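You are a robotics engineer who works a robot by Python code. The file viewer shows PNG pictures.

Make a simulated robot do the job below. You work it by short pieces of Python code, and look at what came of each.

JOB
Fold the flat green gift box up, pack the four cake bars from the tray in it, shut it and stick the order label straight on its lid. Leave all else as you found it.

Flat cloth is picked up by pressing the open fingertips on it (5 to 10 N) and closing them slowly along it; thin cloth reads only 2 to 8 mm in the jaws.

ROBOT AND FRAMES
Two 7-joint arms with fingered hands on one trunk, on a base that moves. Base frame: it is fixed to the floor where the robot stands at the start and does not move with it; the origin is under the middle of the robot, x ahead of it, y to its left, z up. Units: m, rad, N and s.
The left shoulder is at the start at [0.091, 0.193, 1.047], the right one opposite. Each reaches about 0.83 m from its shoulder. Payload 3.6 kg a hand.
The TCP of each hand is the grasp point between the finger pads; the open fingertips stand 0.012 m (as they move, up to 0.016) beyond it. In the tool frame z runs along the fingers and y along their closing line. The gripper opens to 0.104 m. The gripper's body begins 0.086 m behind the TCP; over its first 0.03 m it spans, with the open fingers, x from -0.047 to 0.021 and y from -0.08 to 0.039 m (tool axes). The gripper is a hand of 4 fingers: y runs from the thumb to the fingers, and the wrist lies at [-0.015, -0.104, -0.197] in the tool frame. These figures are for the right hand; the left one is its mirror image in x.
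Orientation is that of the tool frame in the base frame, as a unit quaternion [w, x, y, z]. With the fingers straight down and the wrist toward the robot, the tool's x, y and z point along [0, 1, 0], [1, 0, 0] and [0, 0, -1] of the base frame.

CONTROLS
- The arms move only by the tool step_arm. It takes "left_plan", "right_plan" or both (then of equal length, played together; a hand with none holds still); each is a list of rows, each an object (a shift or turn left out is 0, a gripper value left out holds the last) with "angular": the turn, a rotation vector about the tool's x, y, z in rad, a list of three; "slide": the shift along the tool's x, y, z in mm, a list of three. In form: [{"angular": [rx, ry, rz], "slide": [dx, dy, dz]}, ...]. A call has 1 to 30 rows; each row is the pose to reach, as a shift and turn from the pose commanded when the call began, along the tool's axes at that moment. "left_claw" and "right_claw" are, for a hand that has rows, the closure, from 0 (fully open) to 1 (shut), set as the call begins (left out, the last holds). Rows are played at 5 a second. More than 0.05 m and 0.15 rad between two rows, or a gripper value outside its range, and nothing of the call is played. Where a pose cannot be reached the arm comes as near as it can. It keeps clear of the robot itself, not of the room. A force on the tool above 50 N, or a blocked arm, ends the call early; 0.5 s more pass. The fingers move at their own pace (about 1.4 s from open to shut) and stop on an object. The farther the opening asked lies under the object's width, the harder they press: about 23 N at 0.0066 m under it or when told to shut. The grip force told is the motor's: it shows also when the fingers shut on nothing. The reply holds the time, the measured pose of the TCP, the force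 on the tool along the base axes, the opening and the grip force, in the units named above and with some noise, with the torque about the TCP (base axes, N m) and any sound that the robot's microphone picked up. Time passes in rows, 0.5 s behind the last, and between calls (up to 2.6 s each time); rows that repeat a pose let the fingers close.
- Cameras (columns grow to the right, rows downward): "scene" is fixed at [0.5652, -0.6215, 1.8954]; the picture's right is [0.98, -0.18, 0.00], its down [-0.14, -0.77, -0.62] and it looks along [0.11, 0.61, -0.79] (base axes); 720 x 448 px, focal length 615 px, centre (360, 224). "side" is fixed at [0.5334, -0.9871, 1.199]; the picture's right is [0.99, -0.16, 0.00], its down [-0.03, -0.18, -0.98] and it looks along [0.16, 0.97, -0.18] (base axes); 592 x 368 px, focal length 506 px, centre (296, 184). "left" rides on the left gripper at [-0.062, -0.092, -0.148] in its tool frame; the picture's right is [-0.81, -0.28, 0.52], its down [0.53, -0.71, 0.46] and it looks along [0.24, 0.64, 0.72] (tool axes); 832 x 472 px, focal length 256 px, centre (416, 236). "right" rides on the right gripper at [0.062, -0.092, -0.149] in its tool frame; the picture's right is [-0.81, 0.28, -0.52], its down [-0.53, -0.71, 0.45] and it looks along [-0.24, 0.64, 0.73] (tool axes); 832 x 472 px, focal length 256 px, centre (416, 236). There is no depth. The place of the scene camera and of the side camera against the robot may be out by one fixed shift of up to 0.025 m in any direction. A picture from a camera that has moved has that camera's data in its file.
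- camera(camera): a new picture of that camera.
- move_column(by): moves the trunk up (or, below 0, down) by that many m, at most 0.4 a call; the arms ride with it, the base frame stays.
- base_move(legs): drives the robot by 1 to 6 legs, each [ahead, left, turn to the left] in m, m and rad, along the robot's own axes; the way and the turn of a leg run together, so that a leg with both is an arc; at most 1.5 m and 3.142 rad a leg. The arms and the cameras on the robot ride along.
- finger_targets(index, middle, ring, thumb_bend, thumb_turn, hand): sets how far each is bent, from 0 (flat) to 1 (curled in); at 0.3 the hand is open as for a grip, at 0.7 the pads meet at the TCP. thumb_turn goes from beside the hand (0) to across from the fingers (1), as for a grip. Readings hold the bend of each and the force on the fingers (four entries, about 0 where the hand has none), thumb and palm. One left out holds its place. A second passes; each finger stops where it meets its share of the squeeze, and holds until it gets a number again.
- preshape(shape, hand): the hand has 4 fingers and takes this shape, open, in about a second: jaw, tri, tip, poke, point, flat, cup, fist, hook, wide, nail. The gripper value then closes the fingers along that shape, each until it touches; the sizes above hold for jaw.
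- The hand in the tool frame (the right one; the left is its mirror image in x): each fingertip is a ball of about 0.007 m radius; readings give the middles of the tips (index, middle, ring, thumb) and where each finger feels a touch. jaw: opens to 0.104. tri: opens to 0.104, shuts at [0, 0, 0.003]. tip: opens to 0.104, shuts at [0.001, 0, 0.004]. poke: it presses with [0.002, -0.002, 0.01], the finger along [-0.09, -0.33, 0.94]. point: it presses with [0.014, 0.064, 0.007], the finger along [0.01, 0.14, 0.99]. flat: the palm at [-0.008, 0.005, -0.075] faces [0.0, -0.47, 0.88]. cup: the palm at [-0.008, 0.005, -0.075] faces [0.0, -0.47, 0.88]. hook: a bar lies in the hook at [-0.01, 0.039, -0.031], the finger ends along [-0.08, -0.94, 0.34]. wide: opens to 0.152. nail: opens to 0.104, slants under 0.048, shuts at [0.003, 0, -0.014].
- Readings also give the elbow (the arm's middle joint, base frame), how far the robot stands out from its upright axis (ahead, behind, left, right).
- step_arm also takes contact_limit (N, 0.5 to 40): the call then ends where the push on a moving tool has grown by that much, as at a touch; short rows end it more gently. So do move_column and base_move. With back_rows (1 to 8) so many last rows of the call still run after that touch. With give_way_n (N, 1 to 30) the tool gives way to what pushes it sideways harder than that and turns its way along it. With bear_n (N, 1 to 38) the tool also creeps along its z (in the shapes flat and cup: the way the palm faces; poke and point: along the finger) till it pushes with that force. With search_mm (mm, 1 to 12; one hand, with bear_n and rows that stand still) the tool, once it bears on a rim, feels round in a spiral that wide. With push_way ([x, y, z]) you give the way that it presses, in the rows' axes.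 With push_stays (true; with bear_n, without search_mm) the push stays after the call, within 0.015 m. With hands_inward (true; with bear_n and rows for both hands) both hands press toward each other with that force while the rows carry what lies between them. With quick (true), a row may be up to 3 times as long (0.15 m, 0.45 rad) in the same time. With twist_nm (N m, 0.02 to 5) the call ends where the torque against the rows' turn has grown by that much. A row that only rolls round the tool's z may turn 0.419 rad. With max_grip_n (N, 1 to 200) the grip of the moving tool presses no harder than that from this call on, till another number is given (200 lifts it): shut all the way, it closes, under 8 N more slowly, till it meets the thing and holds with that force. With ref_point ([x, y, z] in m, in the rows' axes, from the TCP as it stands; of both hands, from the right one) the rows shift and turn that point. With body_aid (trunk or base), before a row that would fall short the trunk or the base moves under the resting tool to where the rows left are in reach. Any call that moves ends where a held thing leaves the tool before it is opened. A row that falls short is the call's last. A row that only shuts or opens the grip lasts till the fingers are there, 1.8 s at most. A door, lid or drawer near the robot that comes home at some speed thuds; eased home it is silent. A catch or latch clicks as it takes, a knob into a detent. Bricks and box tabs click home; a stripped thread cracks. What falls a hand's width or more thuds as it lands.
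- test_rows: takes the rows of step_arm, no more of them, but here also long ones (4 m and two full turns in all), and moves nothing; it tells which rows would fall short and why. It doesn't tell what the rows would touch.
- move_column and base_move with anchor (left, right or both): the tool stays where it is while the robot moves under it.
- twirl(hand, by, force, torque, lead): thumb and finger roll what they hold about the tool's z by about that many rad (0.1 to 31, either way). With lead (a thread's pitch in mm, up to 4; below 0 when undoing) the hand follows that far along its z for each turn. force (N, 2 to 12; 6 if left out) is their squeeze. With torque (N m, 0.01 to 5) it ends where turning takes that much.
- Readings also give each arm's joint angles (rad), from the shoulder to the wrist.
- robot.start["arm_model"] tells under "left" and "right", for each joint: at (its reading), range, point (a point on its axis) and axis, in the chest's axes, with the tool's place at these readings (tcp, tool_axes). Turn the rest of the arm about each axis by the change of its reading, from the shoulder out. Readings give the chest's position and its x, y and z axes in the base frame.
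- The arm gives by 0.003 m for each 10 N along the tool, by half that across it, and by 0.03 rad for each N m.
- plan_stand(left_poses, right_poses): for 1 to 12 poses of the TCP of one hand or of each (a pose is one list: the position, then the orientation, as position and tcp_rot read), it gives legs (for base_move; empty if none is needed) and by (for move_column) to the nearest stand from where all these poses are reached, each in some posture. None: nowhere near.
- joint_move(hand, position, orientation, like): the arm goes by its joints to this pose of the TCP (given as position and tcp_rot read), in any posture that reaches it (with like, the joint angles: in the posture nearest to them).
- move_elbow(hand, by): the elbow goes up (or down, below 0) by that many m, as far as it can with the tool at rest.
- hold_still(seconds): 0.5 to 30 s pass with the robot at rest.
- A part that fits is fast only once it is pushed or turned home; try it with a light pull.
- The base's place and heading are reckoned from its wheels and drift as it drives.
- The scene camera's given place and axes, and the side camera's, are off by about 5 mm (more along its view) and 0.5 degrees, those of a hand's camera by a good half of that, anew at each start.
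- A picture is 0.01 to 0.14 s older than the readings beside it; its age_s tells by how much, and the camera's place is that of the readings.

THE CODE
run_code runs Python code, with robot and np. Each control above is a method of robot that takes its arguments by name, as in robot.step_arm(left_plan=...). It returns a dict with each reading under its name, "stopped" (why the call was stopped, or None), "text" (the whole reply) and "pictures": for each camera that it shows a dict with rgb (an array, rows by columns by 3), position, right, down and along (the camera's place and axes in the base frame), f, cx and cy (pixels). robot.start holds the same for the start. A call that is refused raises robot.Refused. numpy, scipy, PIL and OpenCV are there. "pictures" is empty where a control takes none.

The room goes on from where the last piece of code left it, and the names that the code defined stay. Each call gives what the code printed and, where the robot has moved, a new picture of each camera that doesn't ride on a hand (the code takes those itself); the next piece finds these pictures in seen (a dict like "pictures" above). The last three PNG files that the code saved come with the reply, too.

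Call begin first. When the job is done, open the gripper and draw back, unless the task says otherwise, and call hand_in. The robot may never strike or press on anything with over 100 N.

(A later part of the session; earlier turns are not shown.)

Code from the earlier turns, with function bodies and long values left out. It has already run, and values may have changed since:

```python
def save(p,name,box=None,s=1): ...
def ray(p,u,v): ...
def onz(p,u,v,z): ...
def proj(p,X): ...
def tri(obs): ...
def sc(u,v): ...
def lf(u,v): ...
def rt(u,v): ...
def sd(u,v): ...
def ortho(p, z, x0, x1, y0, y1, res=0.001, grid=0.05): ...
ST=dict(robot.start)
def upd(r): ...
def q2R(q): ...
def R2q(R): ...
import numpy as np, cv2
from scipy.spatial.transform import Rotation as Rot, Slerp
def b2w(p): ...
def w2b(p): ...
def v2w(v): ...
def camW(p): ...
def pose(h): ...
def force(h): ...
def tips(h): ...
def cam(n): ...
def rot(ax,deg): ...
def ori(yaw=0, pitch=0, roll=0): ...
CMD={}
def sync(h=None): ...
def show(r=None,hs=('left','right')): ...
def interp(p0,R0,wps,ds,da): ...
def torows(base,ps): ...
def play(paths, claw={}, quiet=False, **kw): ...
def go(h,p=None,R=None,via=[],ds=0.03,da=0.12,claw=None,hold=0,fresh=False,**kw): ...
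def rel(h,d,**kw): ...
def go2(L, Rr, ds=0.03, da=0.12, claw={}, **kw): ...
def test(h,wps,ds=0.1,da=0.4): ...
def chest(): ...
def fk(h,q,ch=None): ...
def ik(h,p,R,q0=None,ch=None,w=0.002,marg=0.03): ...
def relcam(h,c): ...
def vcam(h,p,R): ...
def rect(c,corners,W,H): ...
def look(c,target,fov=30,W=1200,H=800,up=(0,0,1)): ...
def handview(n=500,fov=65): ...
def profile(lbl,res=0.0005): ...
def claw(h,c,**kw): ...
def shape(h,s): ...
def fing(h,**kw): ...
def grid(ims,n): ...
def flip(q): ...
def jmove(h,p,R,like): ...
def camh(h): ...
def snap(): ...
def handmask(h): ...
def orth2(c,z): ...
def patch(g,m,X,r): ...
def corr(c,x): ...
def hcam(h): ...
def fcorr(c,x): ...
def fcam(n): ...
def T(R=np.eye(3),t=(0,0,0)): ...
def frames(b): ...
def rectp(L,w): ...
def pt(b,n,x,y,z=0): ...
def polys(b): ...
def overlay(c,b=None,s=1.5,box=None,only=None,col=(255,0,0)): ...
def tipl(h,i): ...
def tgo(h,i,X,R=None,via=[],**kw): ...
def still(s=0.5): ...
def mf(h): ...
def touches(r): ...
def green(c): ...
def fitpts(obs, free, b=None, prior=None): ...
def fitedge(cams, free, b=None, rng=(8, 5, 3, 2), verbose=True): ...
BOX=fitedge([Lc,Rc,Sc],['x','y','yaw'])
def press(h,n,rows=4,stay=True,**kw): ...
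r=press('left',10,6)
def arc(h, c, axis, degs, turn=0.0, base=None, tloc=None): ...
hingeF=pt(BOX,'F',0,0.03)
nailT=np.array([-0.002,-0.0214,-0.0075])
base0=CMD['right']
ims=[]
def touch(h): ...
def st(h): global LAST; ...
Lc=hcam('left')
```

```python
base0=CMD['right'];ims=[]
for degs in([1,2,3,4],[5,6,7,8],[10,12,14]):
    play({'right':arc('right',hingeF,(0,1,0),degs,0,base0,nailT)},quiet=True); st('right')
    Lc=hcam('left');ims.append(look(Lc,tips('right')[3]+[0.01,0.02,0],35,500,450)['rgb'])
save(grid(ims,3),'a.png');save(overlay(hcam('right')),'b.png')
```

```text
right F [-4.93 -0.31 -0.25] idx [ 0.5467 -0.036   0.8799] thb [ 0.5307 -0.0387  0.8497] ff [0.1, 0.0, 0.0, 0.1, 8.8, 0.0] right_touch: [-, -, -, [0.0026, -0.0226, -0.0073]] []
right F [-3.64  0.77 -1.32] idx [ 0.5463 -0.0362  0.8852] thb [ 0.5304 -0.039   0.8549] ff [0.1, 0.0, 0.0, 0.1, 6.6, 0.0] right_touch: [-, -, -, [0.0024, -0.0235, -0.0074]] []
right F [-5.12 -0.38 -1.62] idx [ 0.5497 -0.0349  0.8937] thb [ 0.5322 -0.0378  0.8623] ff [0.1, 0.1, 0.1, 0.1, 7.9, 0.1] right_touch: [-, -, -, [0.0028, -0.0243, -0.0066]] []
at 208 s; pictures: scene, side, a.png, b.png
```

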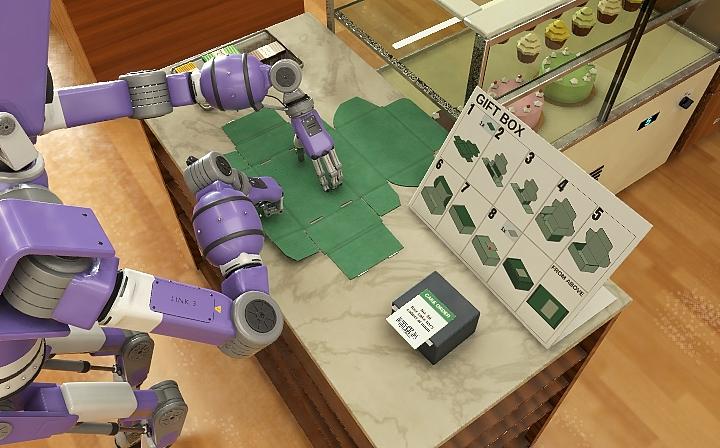

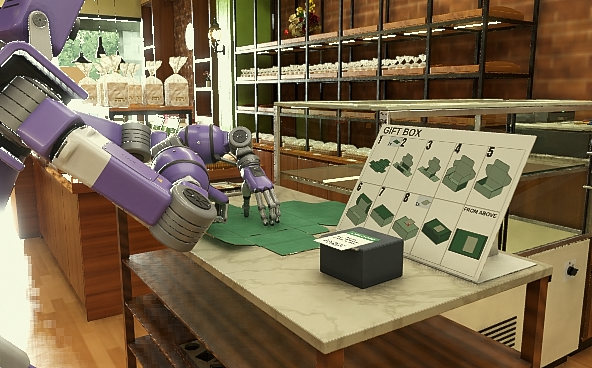

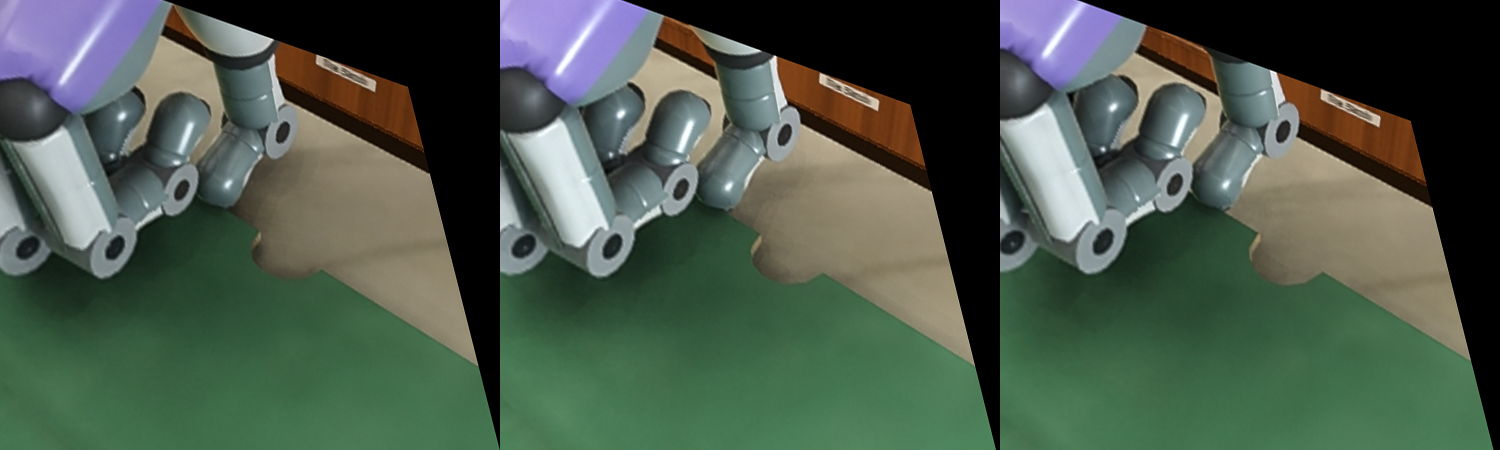

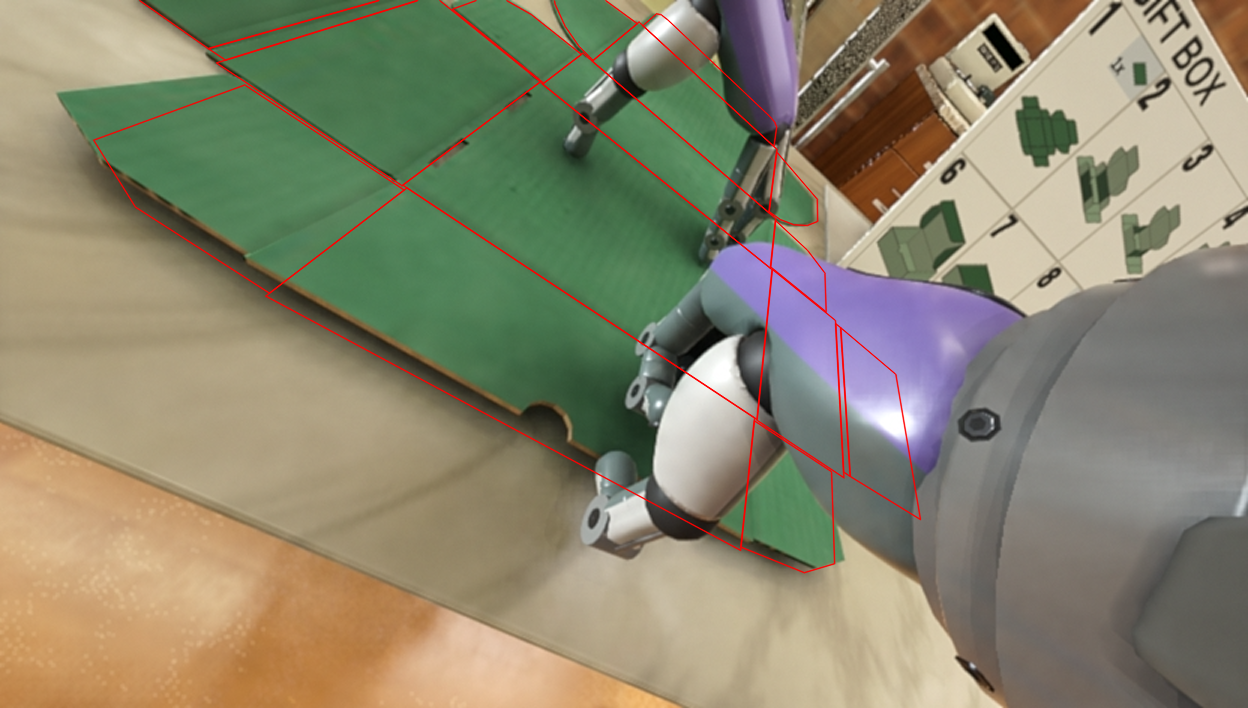

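```python
def ang_from(X,c): d=X-c; return np.degrees(np.arctan2(d[2],-d[0])),np.hypot(d[0],d[2])
for degs in([17,20,23,26],[29,32,35,38],[41,44,47,50]):
    play({'right':arc('right',hingeF,(0,1,0),degs,0,base0,nailT)},quiet=True); st('right'); print(ang_from(tips('right')[3],hingeF),mf('left'))
Lc=hcam('left');save(Lc,'a.png');save(overlay(hcam('right')),'b.png')
```

```text
right F [-5.57  0.52 -1.32] idx [ 0.5534 -0.0359  0.908 ] thb [ 0.536  -0.0388  0.8766] ff [0.1, 0.0, 0.0, 0.0, 8.4, 0.1] right_touch: [-, -, -, [0.0037, -0.0238, -0.0068]] []
(np.float64(25.19180920014022), np.float64(0.083601087248772)) [ 2.7396  1.0319 10.92  ]
right F [-5.69  0.34 -1.11] idx [ 0.5616 -0.0367  0.9228] thb [ 0.5442 -0.0395  0.8914] ff [0.0, 0.0, 0.1, 0.0, 7.7, 0.0] right_touch: [-, -, -, [0.0031, -0.0244, -0.0065]] []
(np.float64(36.767851726259245), np.float64(0.08417532896855487)) [ 3.7055 -0.4122  9.29  ]
right F [-4.3   0.67 -0.96] idx [ 0.5717 -0.036   0.9343] thb [ 0.5561 -0.0382  0.9052] ff [0.1, 0.1, 0.0, 0.0, 5.1, 0.0] right_touch: [-, -, -, [-0.0004, -0.0234, -0.006]] []
(np.float64(49.161633024486555), np.float64(0.08489208630430545)) [ 1.809  -0.3016  9.32  ]
at 219 s; pictures: scene, side, a.png, b.png
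```

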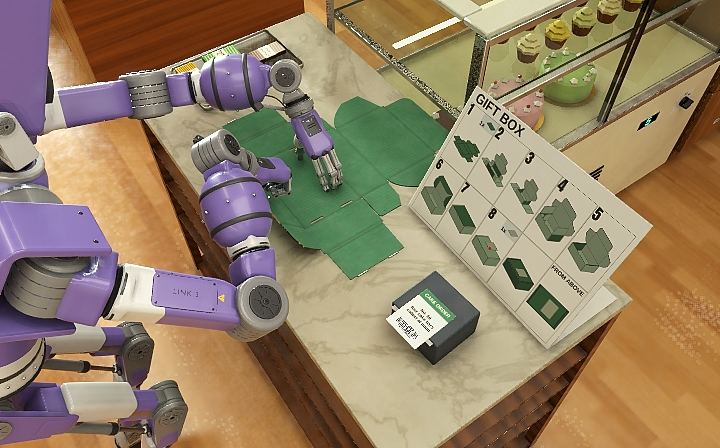

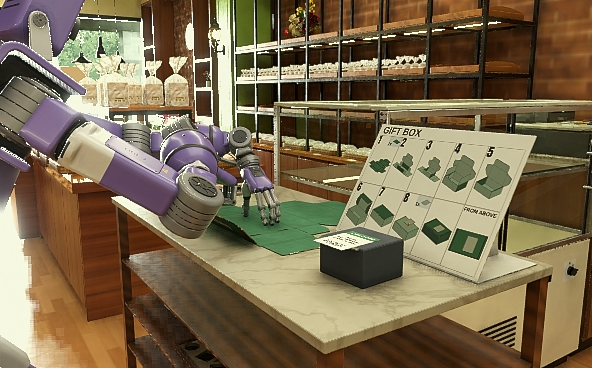

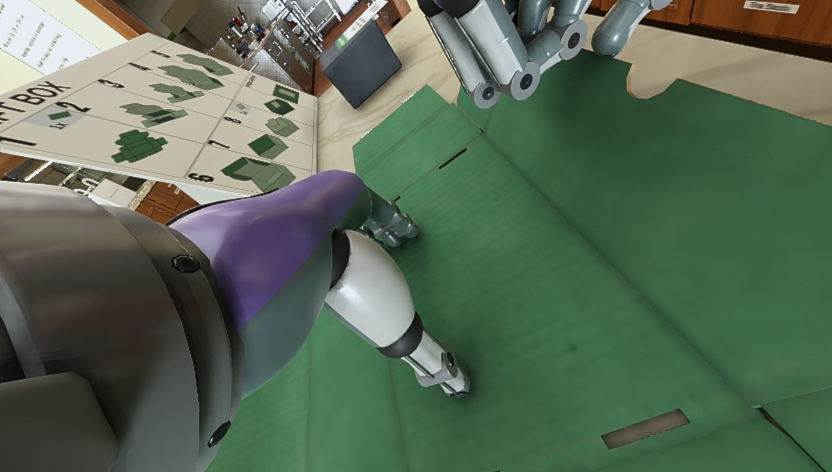

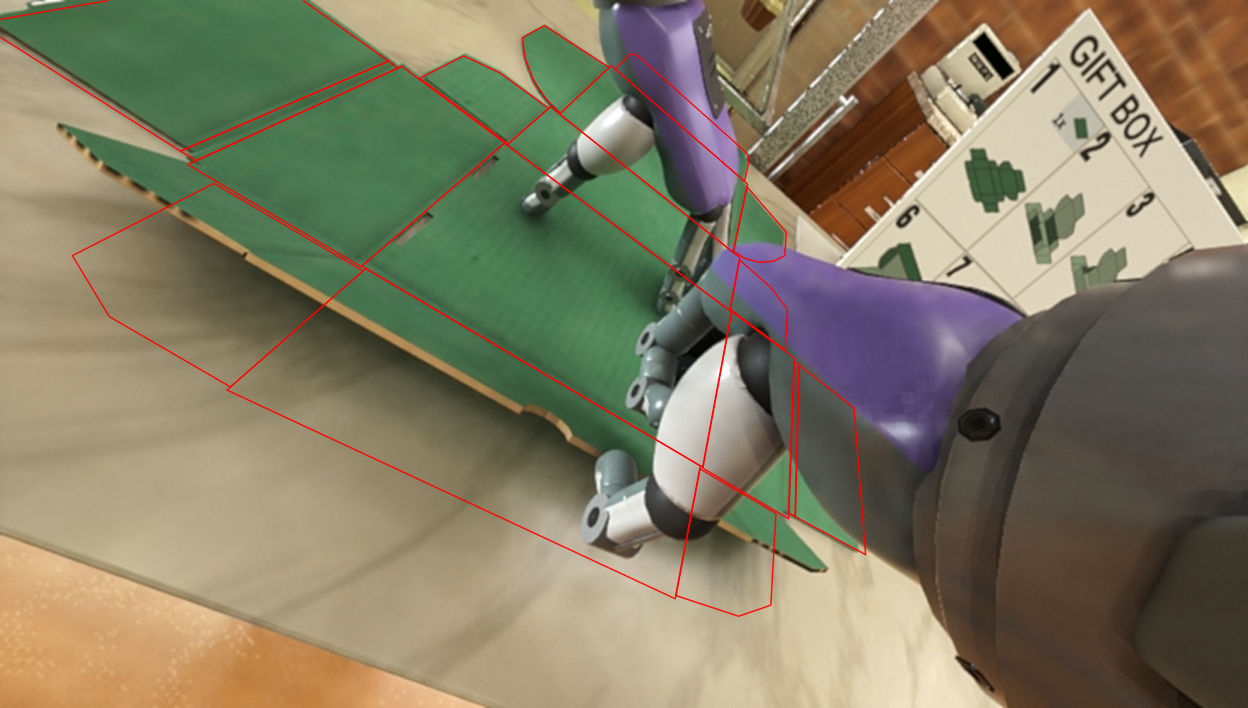

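```python
BOX.update(F=44); Rc=hcam('right');Lc=hcam('left'); BOX=fitedge([Rc,Lc],['F','x','y','yaw','eFL','eFR'])
rel('right',(-0.012,0,0.003),ds=0.003,quiet=True)
go('right',CMD['right'][0]+[-0.03,0,0.0],quiet=True);still(1)
Rc=hcam('right');Lc=hcam('left');Dc=fcam('side')
best=[]
for F in(10,20,30): 
    b=dict(BOX,F=F); best.append(fitedge([Rc,Lc],['F'],b,rng=(20,10,5,3)))
BOX=best[1]
save(overlay(Rc),'a.png');save(overlay(Lc),'b.png')
```

```text
{'F': 48.1, 'x': 0.687, 'y': -0.0093, 'yaw': 0.6, 'eFL': 132.1, 'eFR': -2.9} n [97, 34] med 0.78
{'F': 31.0} n [111, 64] med 1.39
{'F': 31.0} n [111, 64] med 1.39
{'F': 31.0} n [111, 64] med 1.39
at 228 s; pictures: scene, side, a.png, b.png
```

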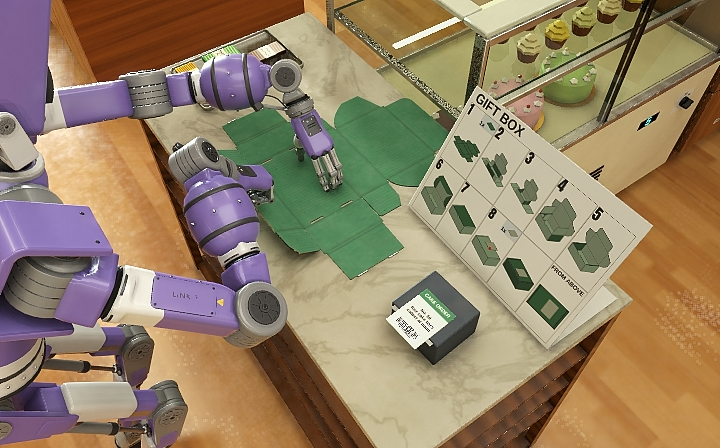

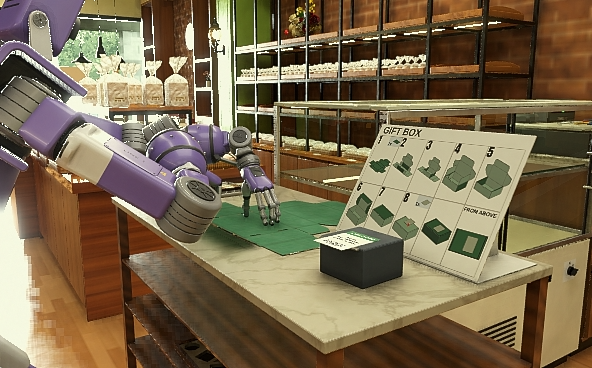

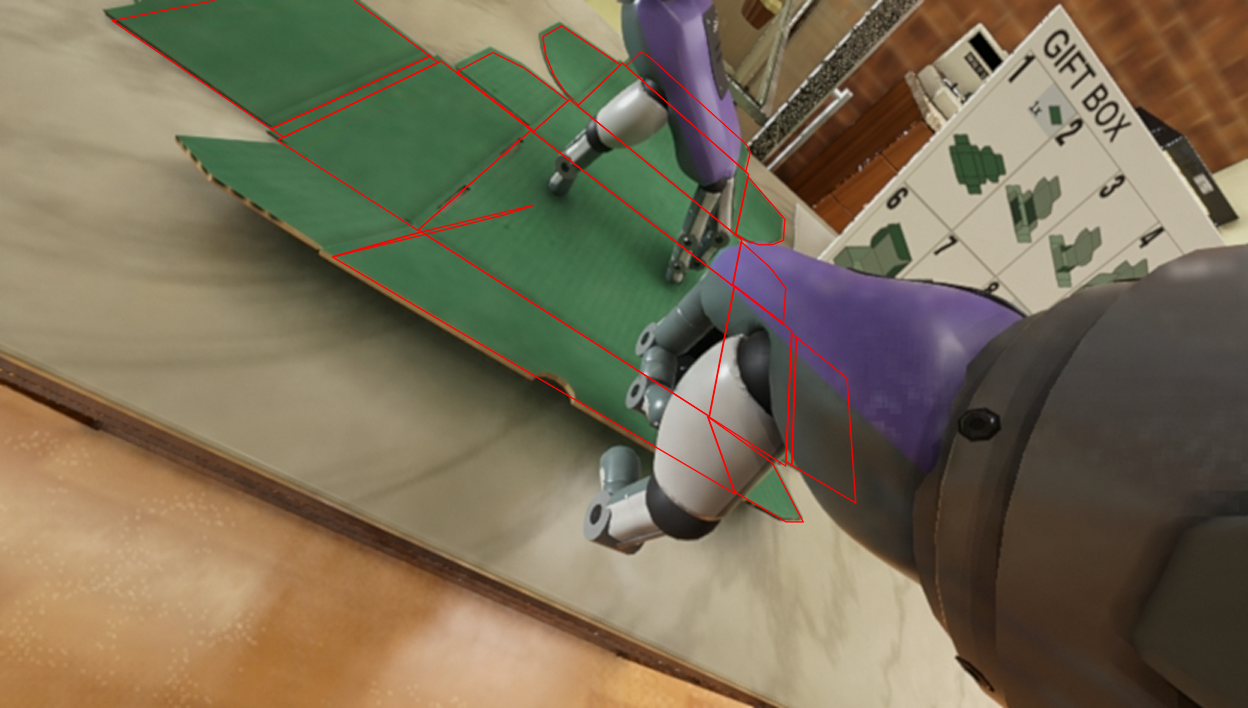

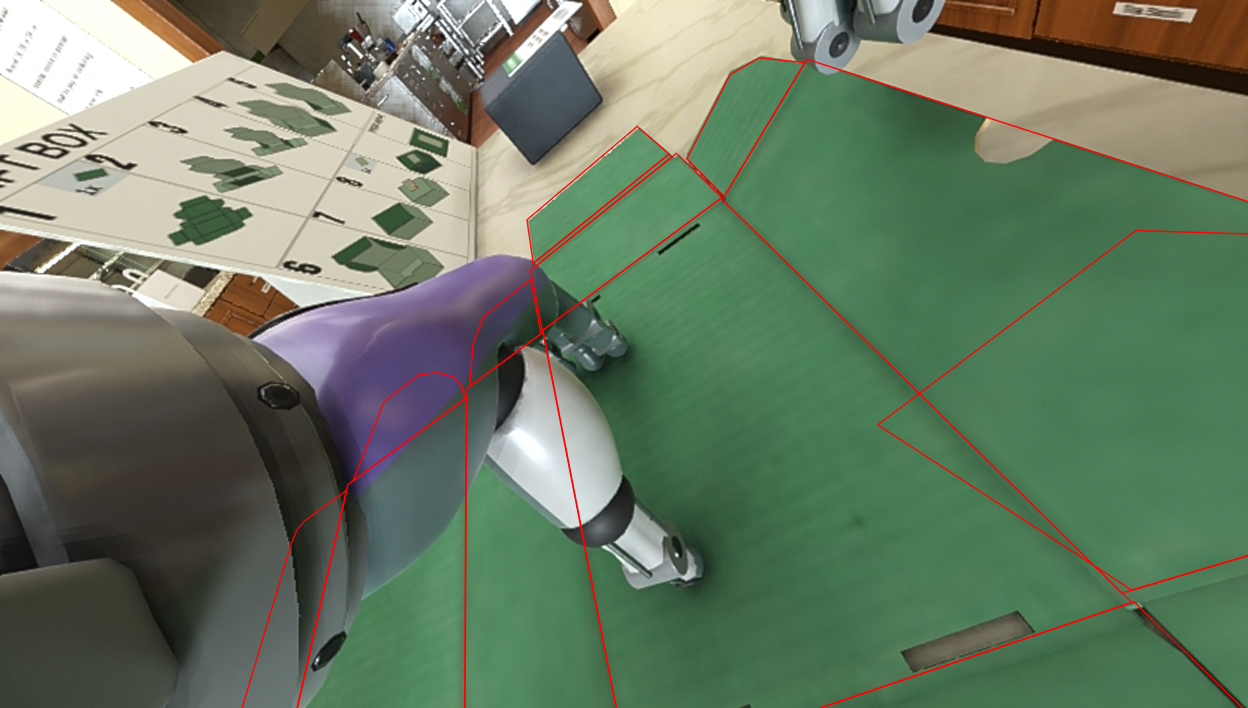

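```python
BOX.update(eFL=0,eFR=0,x=0.686,y=-0.008,yaw=0.7)
sync('left'); rel('left',(0,0,0.012),quiet=True)
go('left',(0.712,0.022,0.862),ori(-90,-1.5),quiet=True); press('left',10,6); st('left')
tT=np.array([0.0009,-0.0253,-0.0152])
def onpanel(n,ang,r,along,off,b=None):
    b=dict(b or BOX); b[n]=ang; return pt(b,n,r,along,off)
def tippath(h,t,items): return [(np.array(X)-R@t,R) for X,R in items]
sync('right')
R=ori(0,0); al=0.075
tgo('right',3,onpanel('F',25,0.095,al,-0.0095),R,via=[(tips('right')[3]+[0,-0.04,0],R)],quiet=True)
tgo('right',3,onpanel('F',28,0.064,al,-0.0095),R,ds=0.008,quiet=True);st('right')
for angs in(range(32,61,4),range(64,89,4),range(91,107,3)):
    play({'right':tippath('right',tT,[(onpanel('F',a,0.064,al,-0.0085),ori(0,0)) for a in angs])},quiet=True);st('right');print(mf('left'))
Lc=hcam('left');Rc=hcam('right');BOX['F']=106
save(overlay(Lc),'a.png');save(overlay(Rc),'b.png')
```

```text
left F [-1.89  3.    9.86] idx [ 0.7038 -0.0343  0.852 ] thb [0.711  0.0834 0.8565] ff [0.0, 10.4, 0.0, 0.0, 0.0, 0.1] left_touch: [-, [0.0103, 0.0613, 0.0109], -, -] []
right F [ 0.01 -0.07 -0.17] idx [ 0.5672 -0.0827  0.8927] thb [ 0.5539 -0.0865  0.8626] ff [0.0, 0.0, 0.0, 0.0, 0.0, 0.0] None []
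right F [-1.9  -1.56 -2.13] idx [ 0.5869 -0.0826  0.9219] thb [ 0.5733 -0.0857  0.8914] ff [0.0, 0.0, 0.1, 0.0, 3.2, 0.0] right_touch: [-, -, -, [0.0013, -0.0216, -0.0182]] []
[1.1574 1.1084 9.28  ]
right F [-3.61 -0.44 -1.68] idx [ 0.6138 -0.081   0.9332] thb [ 0.5997 -0.0838  0.9024] ff [0.0, 0.1, 0.0, 0.0, 3.6, 0.0] right_touch: [-, -, -, [-0.0001, -0.0216, -0.0145]] []
[ 2.2194 -0.7979  9.32  ]
right F [-3.6  -0.52 -0.97] idx [ 0.6342 -0.0812  0.9354] thb [ 0.6201 -0.0839  0.9046] ff [0.0, 0.0, 0.1, 0.0, 3.4, 0.0] right_touch: [-, -, -, [-0.0004, -0.0227, -0.0079]] []
[ 2.5427 -1.8922  9.54  ]
at 244 s; pictures: scene, side, a.png, b.png
```

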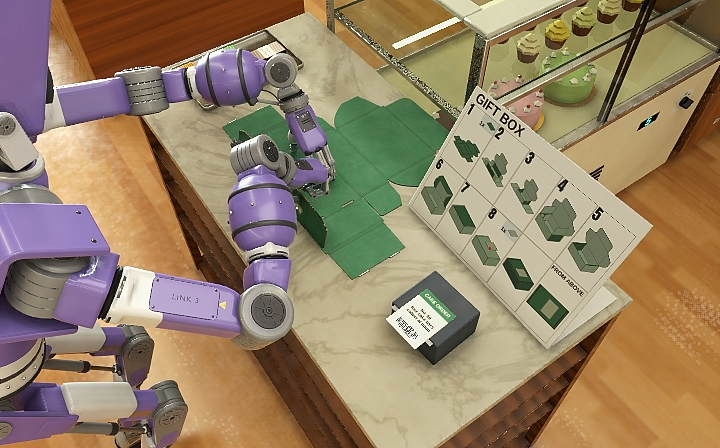

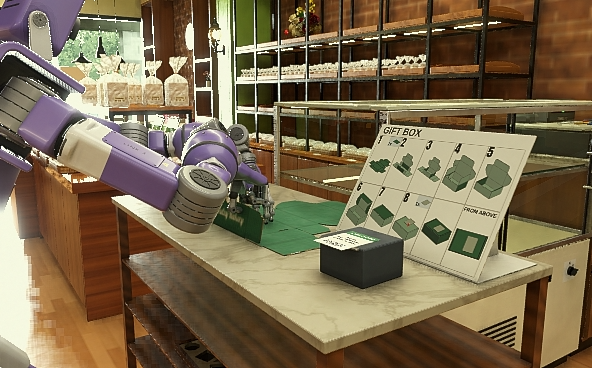

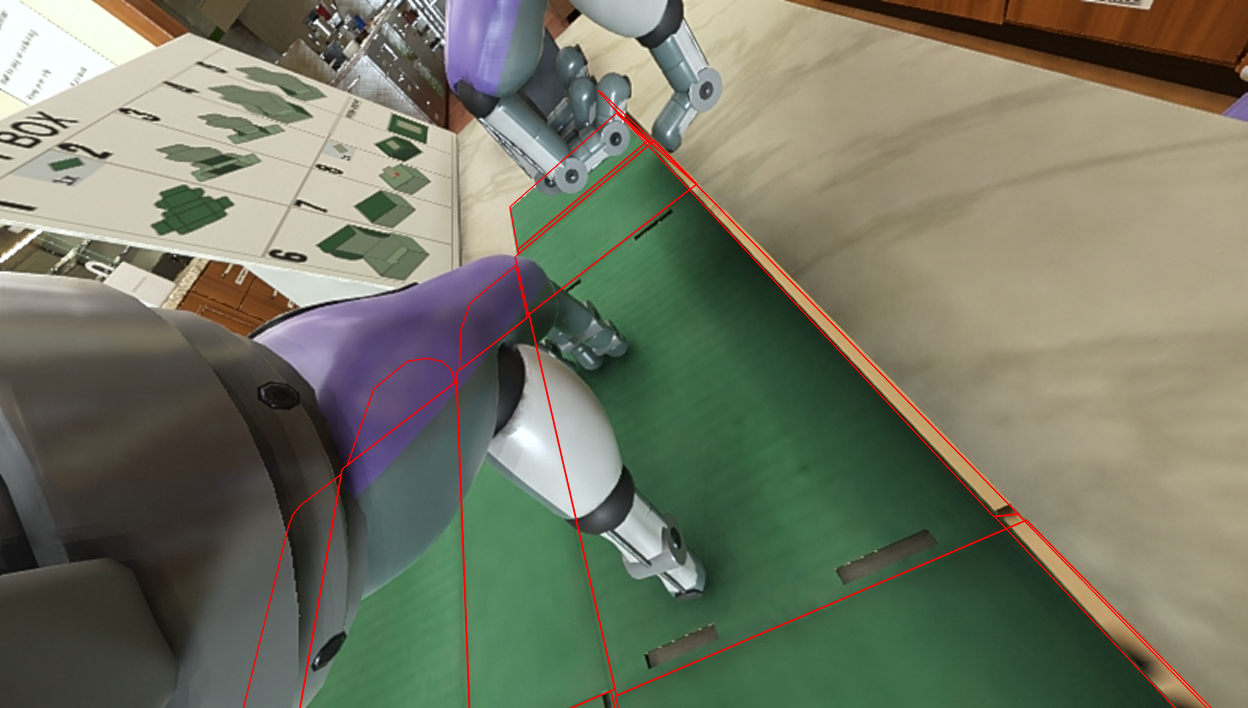

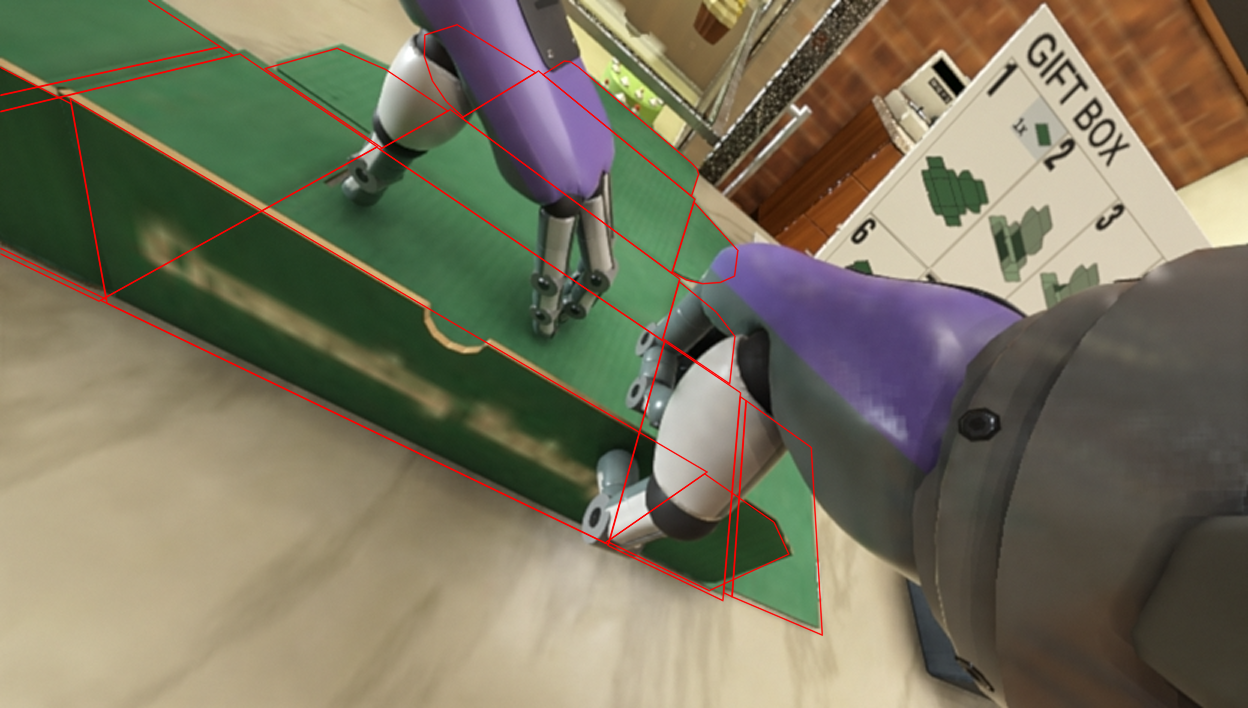

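```python
rel('right',(-0.04,0,0.0),ds=0.008,quiet=True)
go('right',(0.58,-0.15,0.96),ori(20,5),quiet=True);still(2)
Lc=hcam('left');Rc=hcam('right');Dc=fcam('side');Sc=fcam('scene');BOX['F']=86
BOX=fitedge([Lc,Rc,Dc,Sc],['F','x','y','yaw'],rng=(12,8,5,3,2))
save(overlay(Lc),'a.png');save(overlay(Rc),'b.png');save(overlay(Dc,s=4,box=(130,150,400,290)),'c.png')
```

```text
{'F': 68.2, 'x': 0.6872, 'y': -0.0052, 'yaw': 0.7} n [68, 155, 228, 272] med 0.43
at 249 s; pictures: scene, side, a.png, b.png, c.png
```

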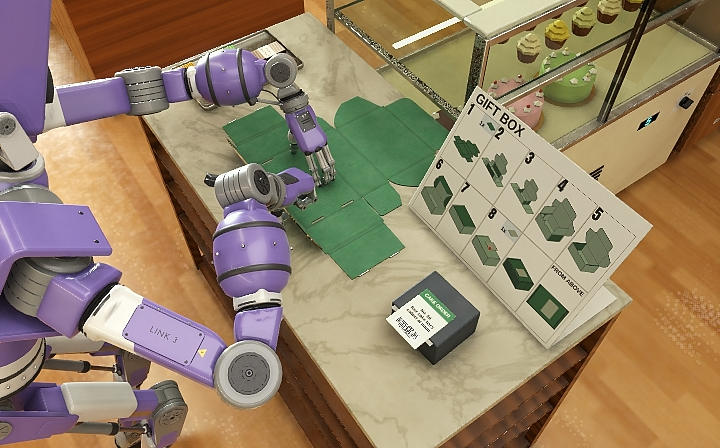

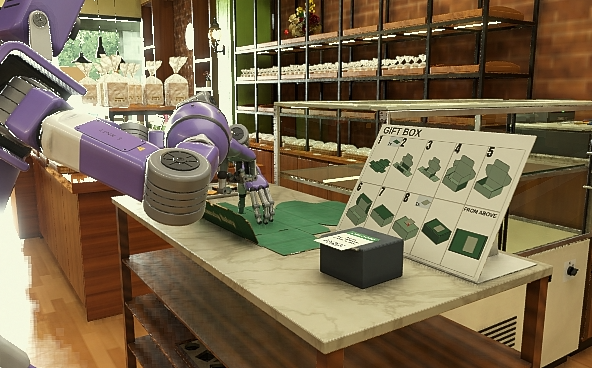

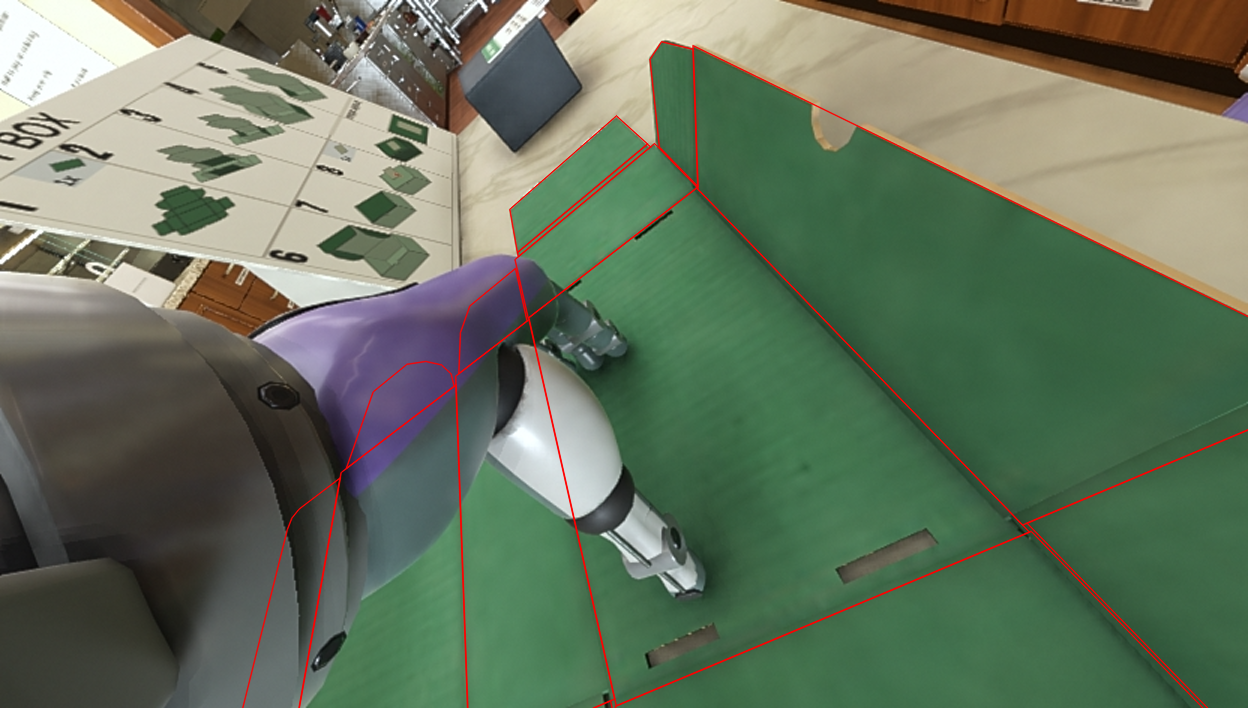

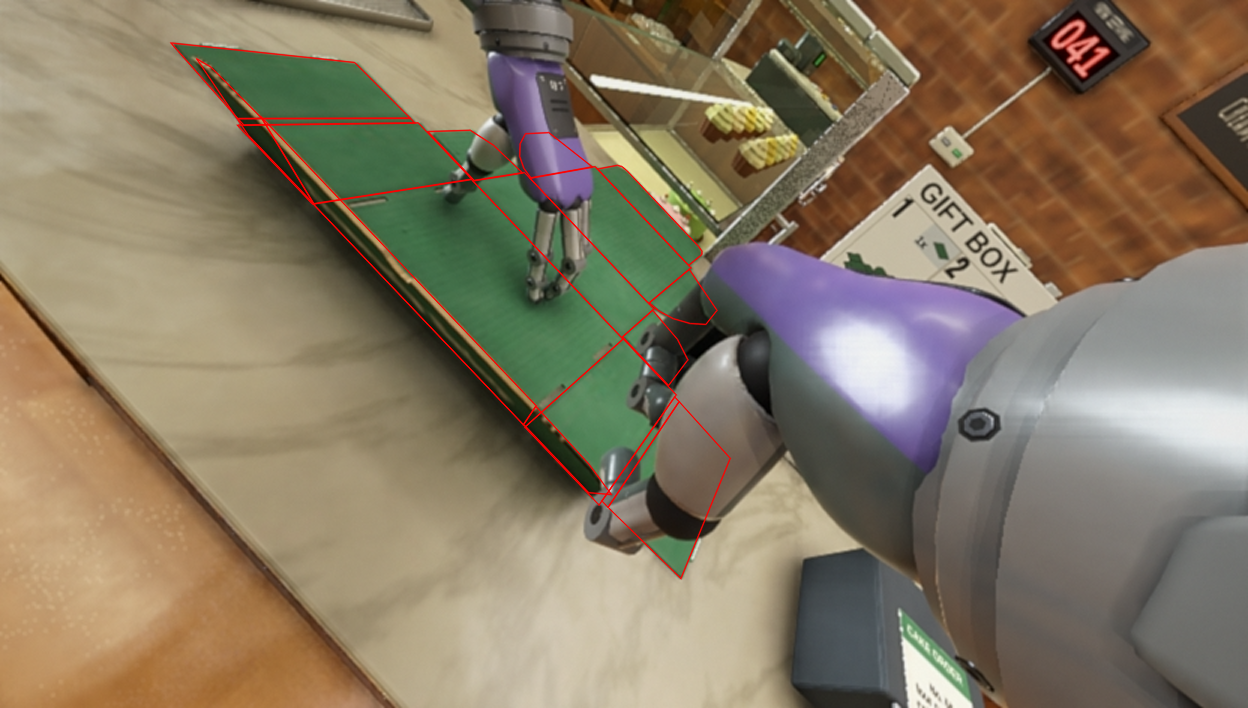

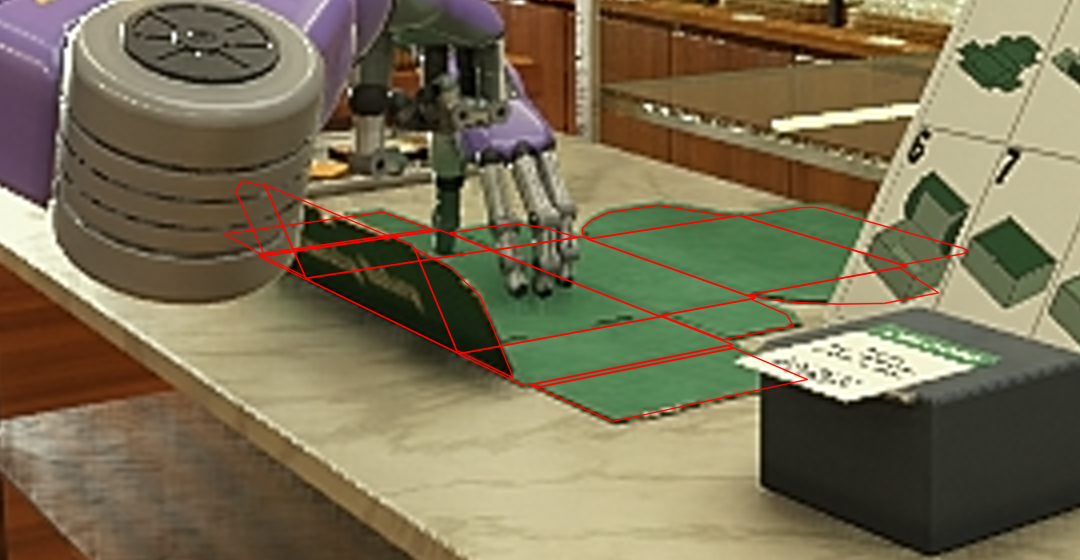

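```python
sync('right')
tgo('right',3,onpanel('F',55,0.064,al,-0.0095),ori(0,0),via=[(onpanel('F',55,0.064,al,-0.0095)+[-0.01,0,0.06],ori(0,0))],quiet=True)
for angs in(range(60,101,5),range(104,121,4),range(122,134,2)):
    play({'right':tippath('right',tT,[(onpanel('F',a,0.063,al,-0.009),ori(0,np.interp(a,[90,125],[0,15]))) for a in angs])},quiet=True);st('right');print(mf('left'))
Lc=hcam('left');Rc=hcam('right');Dc=fcam('side');BOX['F']=132
BOX=fitedge([Lc,Rc,Dc],['F','x','y','yaw'],rng=(8,5,3,2))
save(overlay(Rc),'b.png')
play({'right':tippath('right',tT,[(onpanel('F',a,0.063,al,-0.009),ori(0,np.interp(a,[90,125],[0,15]))) for a in range(128,64,-6)])},quiet=True)
go('right',(0.58,-0.15,0.96),ori(20,5),quiet=True);still(2)
Lc=hcam('left');Rc=hcam('right');Dc=fcam('side');Sc=fcam('scene');BOX['F']=86
BOX=fitedge([Lc,Rc,Dc,Sc],['F','x','y','yaw'],rng=(12,8,5,3,2))
save(overlay(Lc),'a.png');save(overlay(Dc,s=4,box=(130,150,400,290)),'c.png')
```

```text
right F [-3.05 -0.08 -0.2 ] idx [ 0.6246 -0.0783  0.9353] thb [ 0.6143 -0.0824  0.9028] ff [0.0, 0.0, 0.0, 0.1, 2.6, 0.1] right_touch: [-, -, -, [-0.0011, -0.0212, -0.0097]] []
[ 1.6933 -0.9856 10.02  ]
right F [-3.83 -0.21  0.89] idx [ 0.6396 -0.0768  0.9319] thb [ 0.6329 -0.0802  0.8983] ff [0.0, 0.0, 0.0, 0.1, 3.7, 0.1] right_touch: [-, -, -, [-0.0015, -0.0214, -0.0071]] []
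[ 2.2523 -1.11   10.31  ]
right F [-4.52 -0.21  1.57] idx [ 0.6504 -0.0759  0.9264] thb [ 0.643  -0.0785  0.894 ] ff [0.0, 0.1, 0.0, 0.1, 4.1, 0.1] right_touch: [-, -, -, [-0.002, -0.0222, -0.0067]] []
[ 2.3237 -2.0338 10.69  ]
{'F': 127.8, 'x': 0.6896, 'y': -0.0051, 'yaw': 0.4} n [77, 103, 204] med 0.44
{'F': 79.4, 'x': 0.6886, 'y': -0.0052, 'yaw': 0.6} n [68, 188, 256, 198] med 0.38
at 263 s; pictures: scene, side, b.png, a.png, c.png
```

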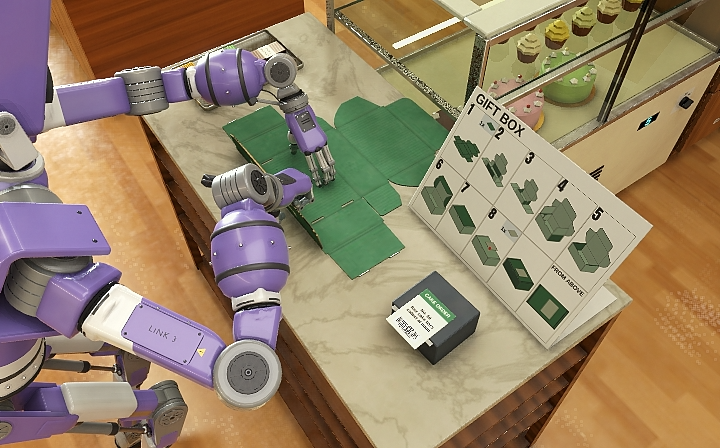

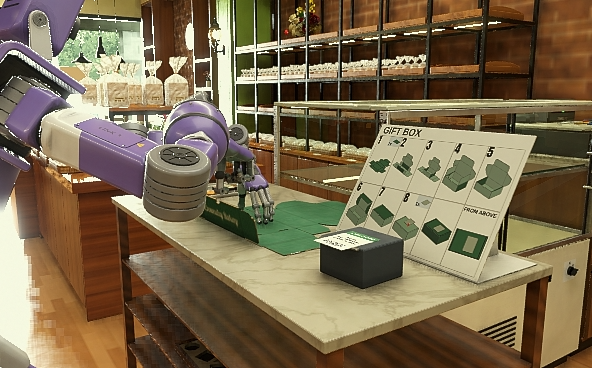

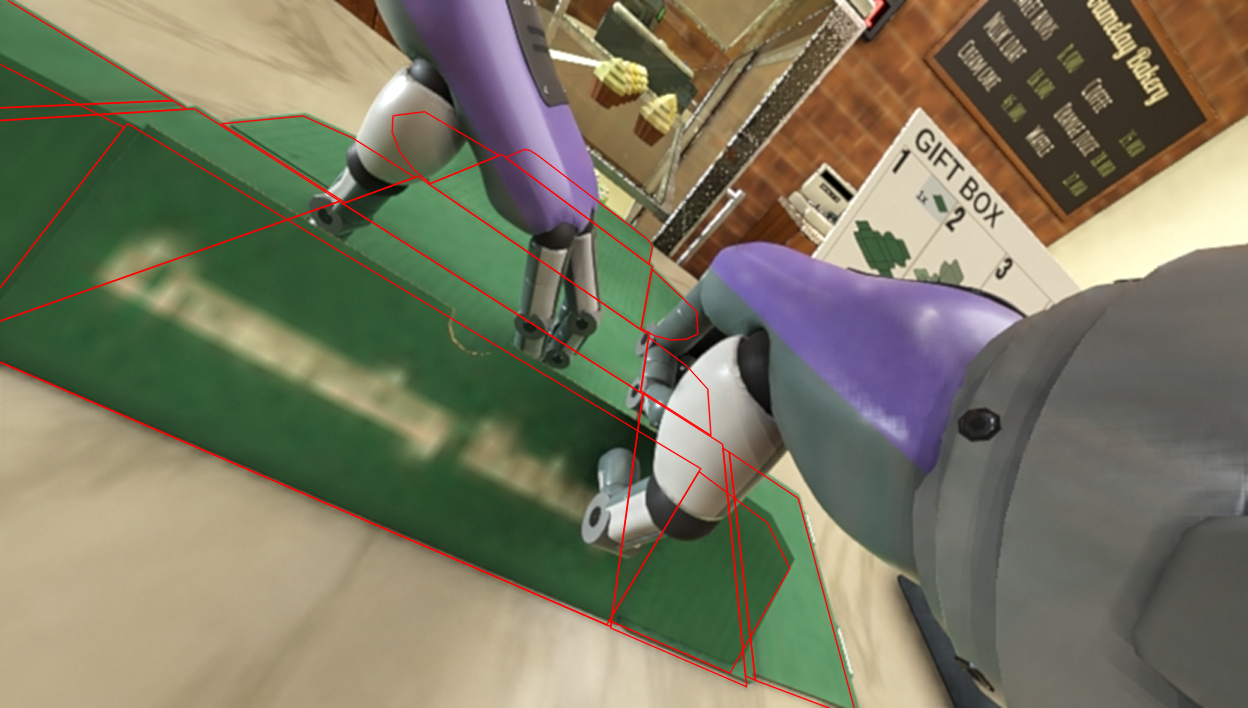

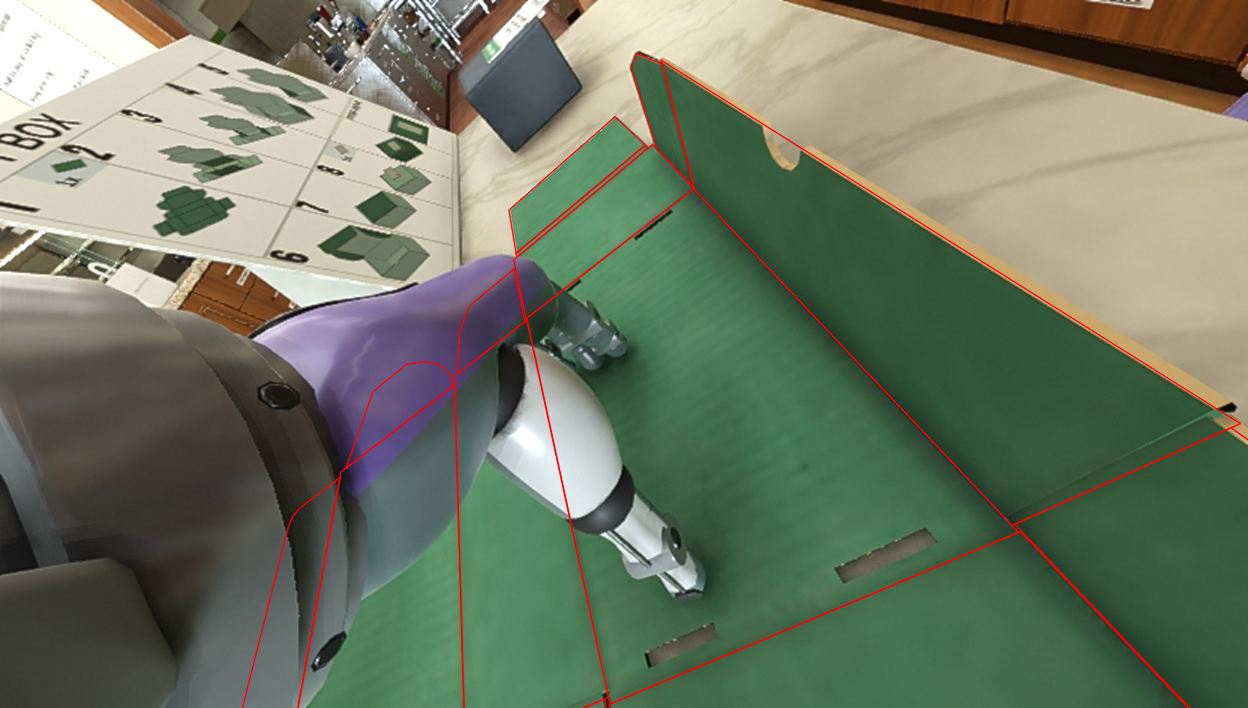

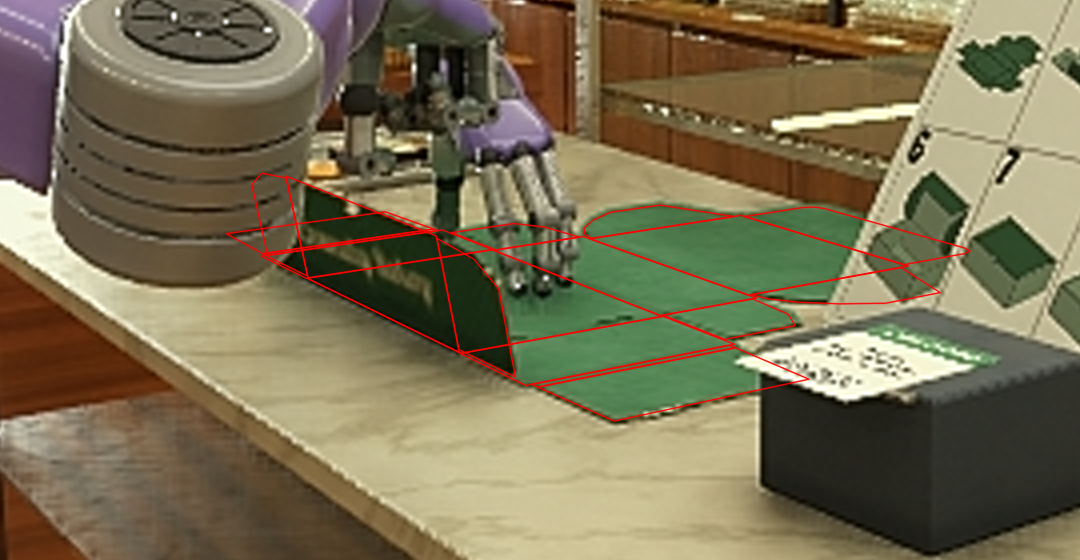

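```python
sync('right')
pf=lambda a:(onpanel('F',a,0.063,al,-0.009),ori(0,np.interp(a,[90,130],[0,15])))
tgo('right',3,pf(65)[0],ori(0,0),via=[(pf(65)[0]+[-0.01,0,0.06],ori(0,0))],quiet=True)
for angs in(range(70,131,5),range(133,140,3),range(141,146,2)):
    play({'right':tippath('right',tT,[pf(a) for a in angs])},quiet=True);st('right');print(mf('left'))
    if np.linalg.norm(mf('right'))>8: break
Lc=hcam('left');Rc=hcam('right');Dc=fcam('side');BOX['F']=138
save(overlay(Lc),'b.png')
play({'right':tippath('right',tT,[pf(a) for a in range(136,68,-6)])},quiet=True)
go('right',(0.58,-0.15,0.96),ori(20,5),quiet=True);still(2)
Lc=hcam('left');Rc=hcam('right');Dc=fcam('side');Sc=fcam('scene');BOX['F']=86
BOX=fitedge([Lc,Rc,Dc,Sc],['F','x','y','yaw'],rng=(12,8,5,3,2))
save(overlay(Lc),'a.png');save(overlay(Dc,s=4,box=(130,150,400,290)),'c.png')
```

```text
right F [-3.6  -0.78  1.14] idx [ 0.6565 -0.0785  0.9268] thb [ 0.6511 -0.0822  0.8951] ff [0.1, 0.0, 0.1, 0.0, 3.6, 0.0] right_touch: [-, -, -, [-0.0022, -0.0209, -0.0068]] []
[ 0.8658 -0.4631 10.12  ]
right F [-7.34 -0.84  4.95] idx [ 0.6619 -0.0775  0.923 ] thb [ 0.6565 -0.0811  0.8913] ff [0.0, 0.0, 0.0, 0.0, 8.6, 0.0] right_touch: [-, -, -, [-0.0027, -0.0208, -0.008]] []
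[ 2.0545 -0.1501 10.28  ]
{'F': 90.4, 'x': 0.6884, 'y': -0.0054, 'yaw': 0.9} n [60, 209, 283, 229] med 0.43
at 277 s; pictures: scene, side, b.png, a.png, c.png
```

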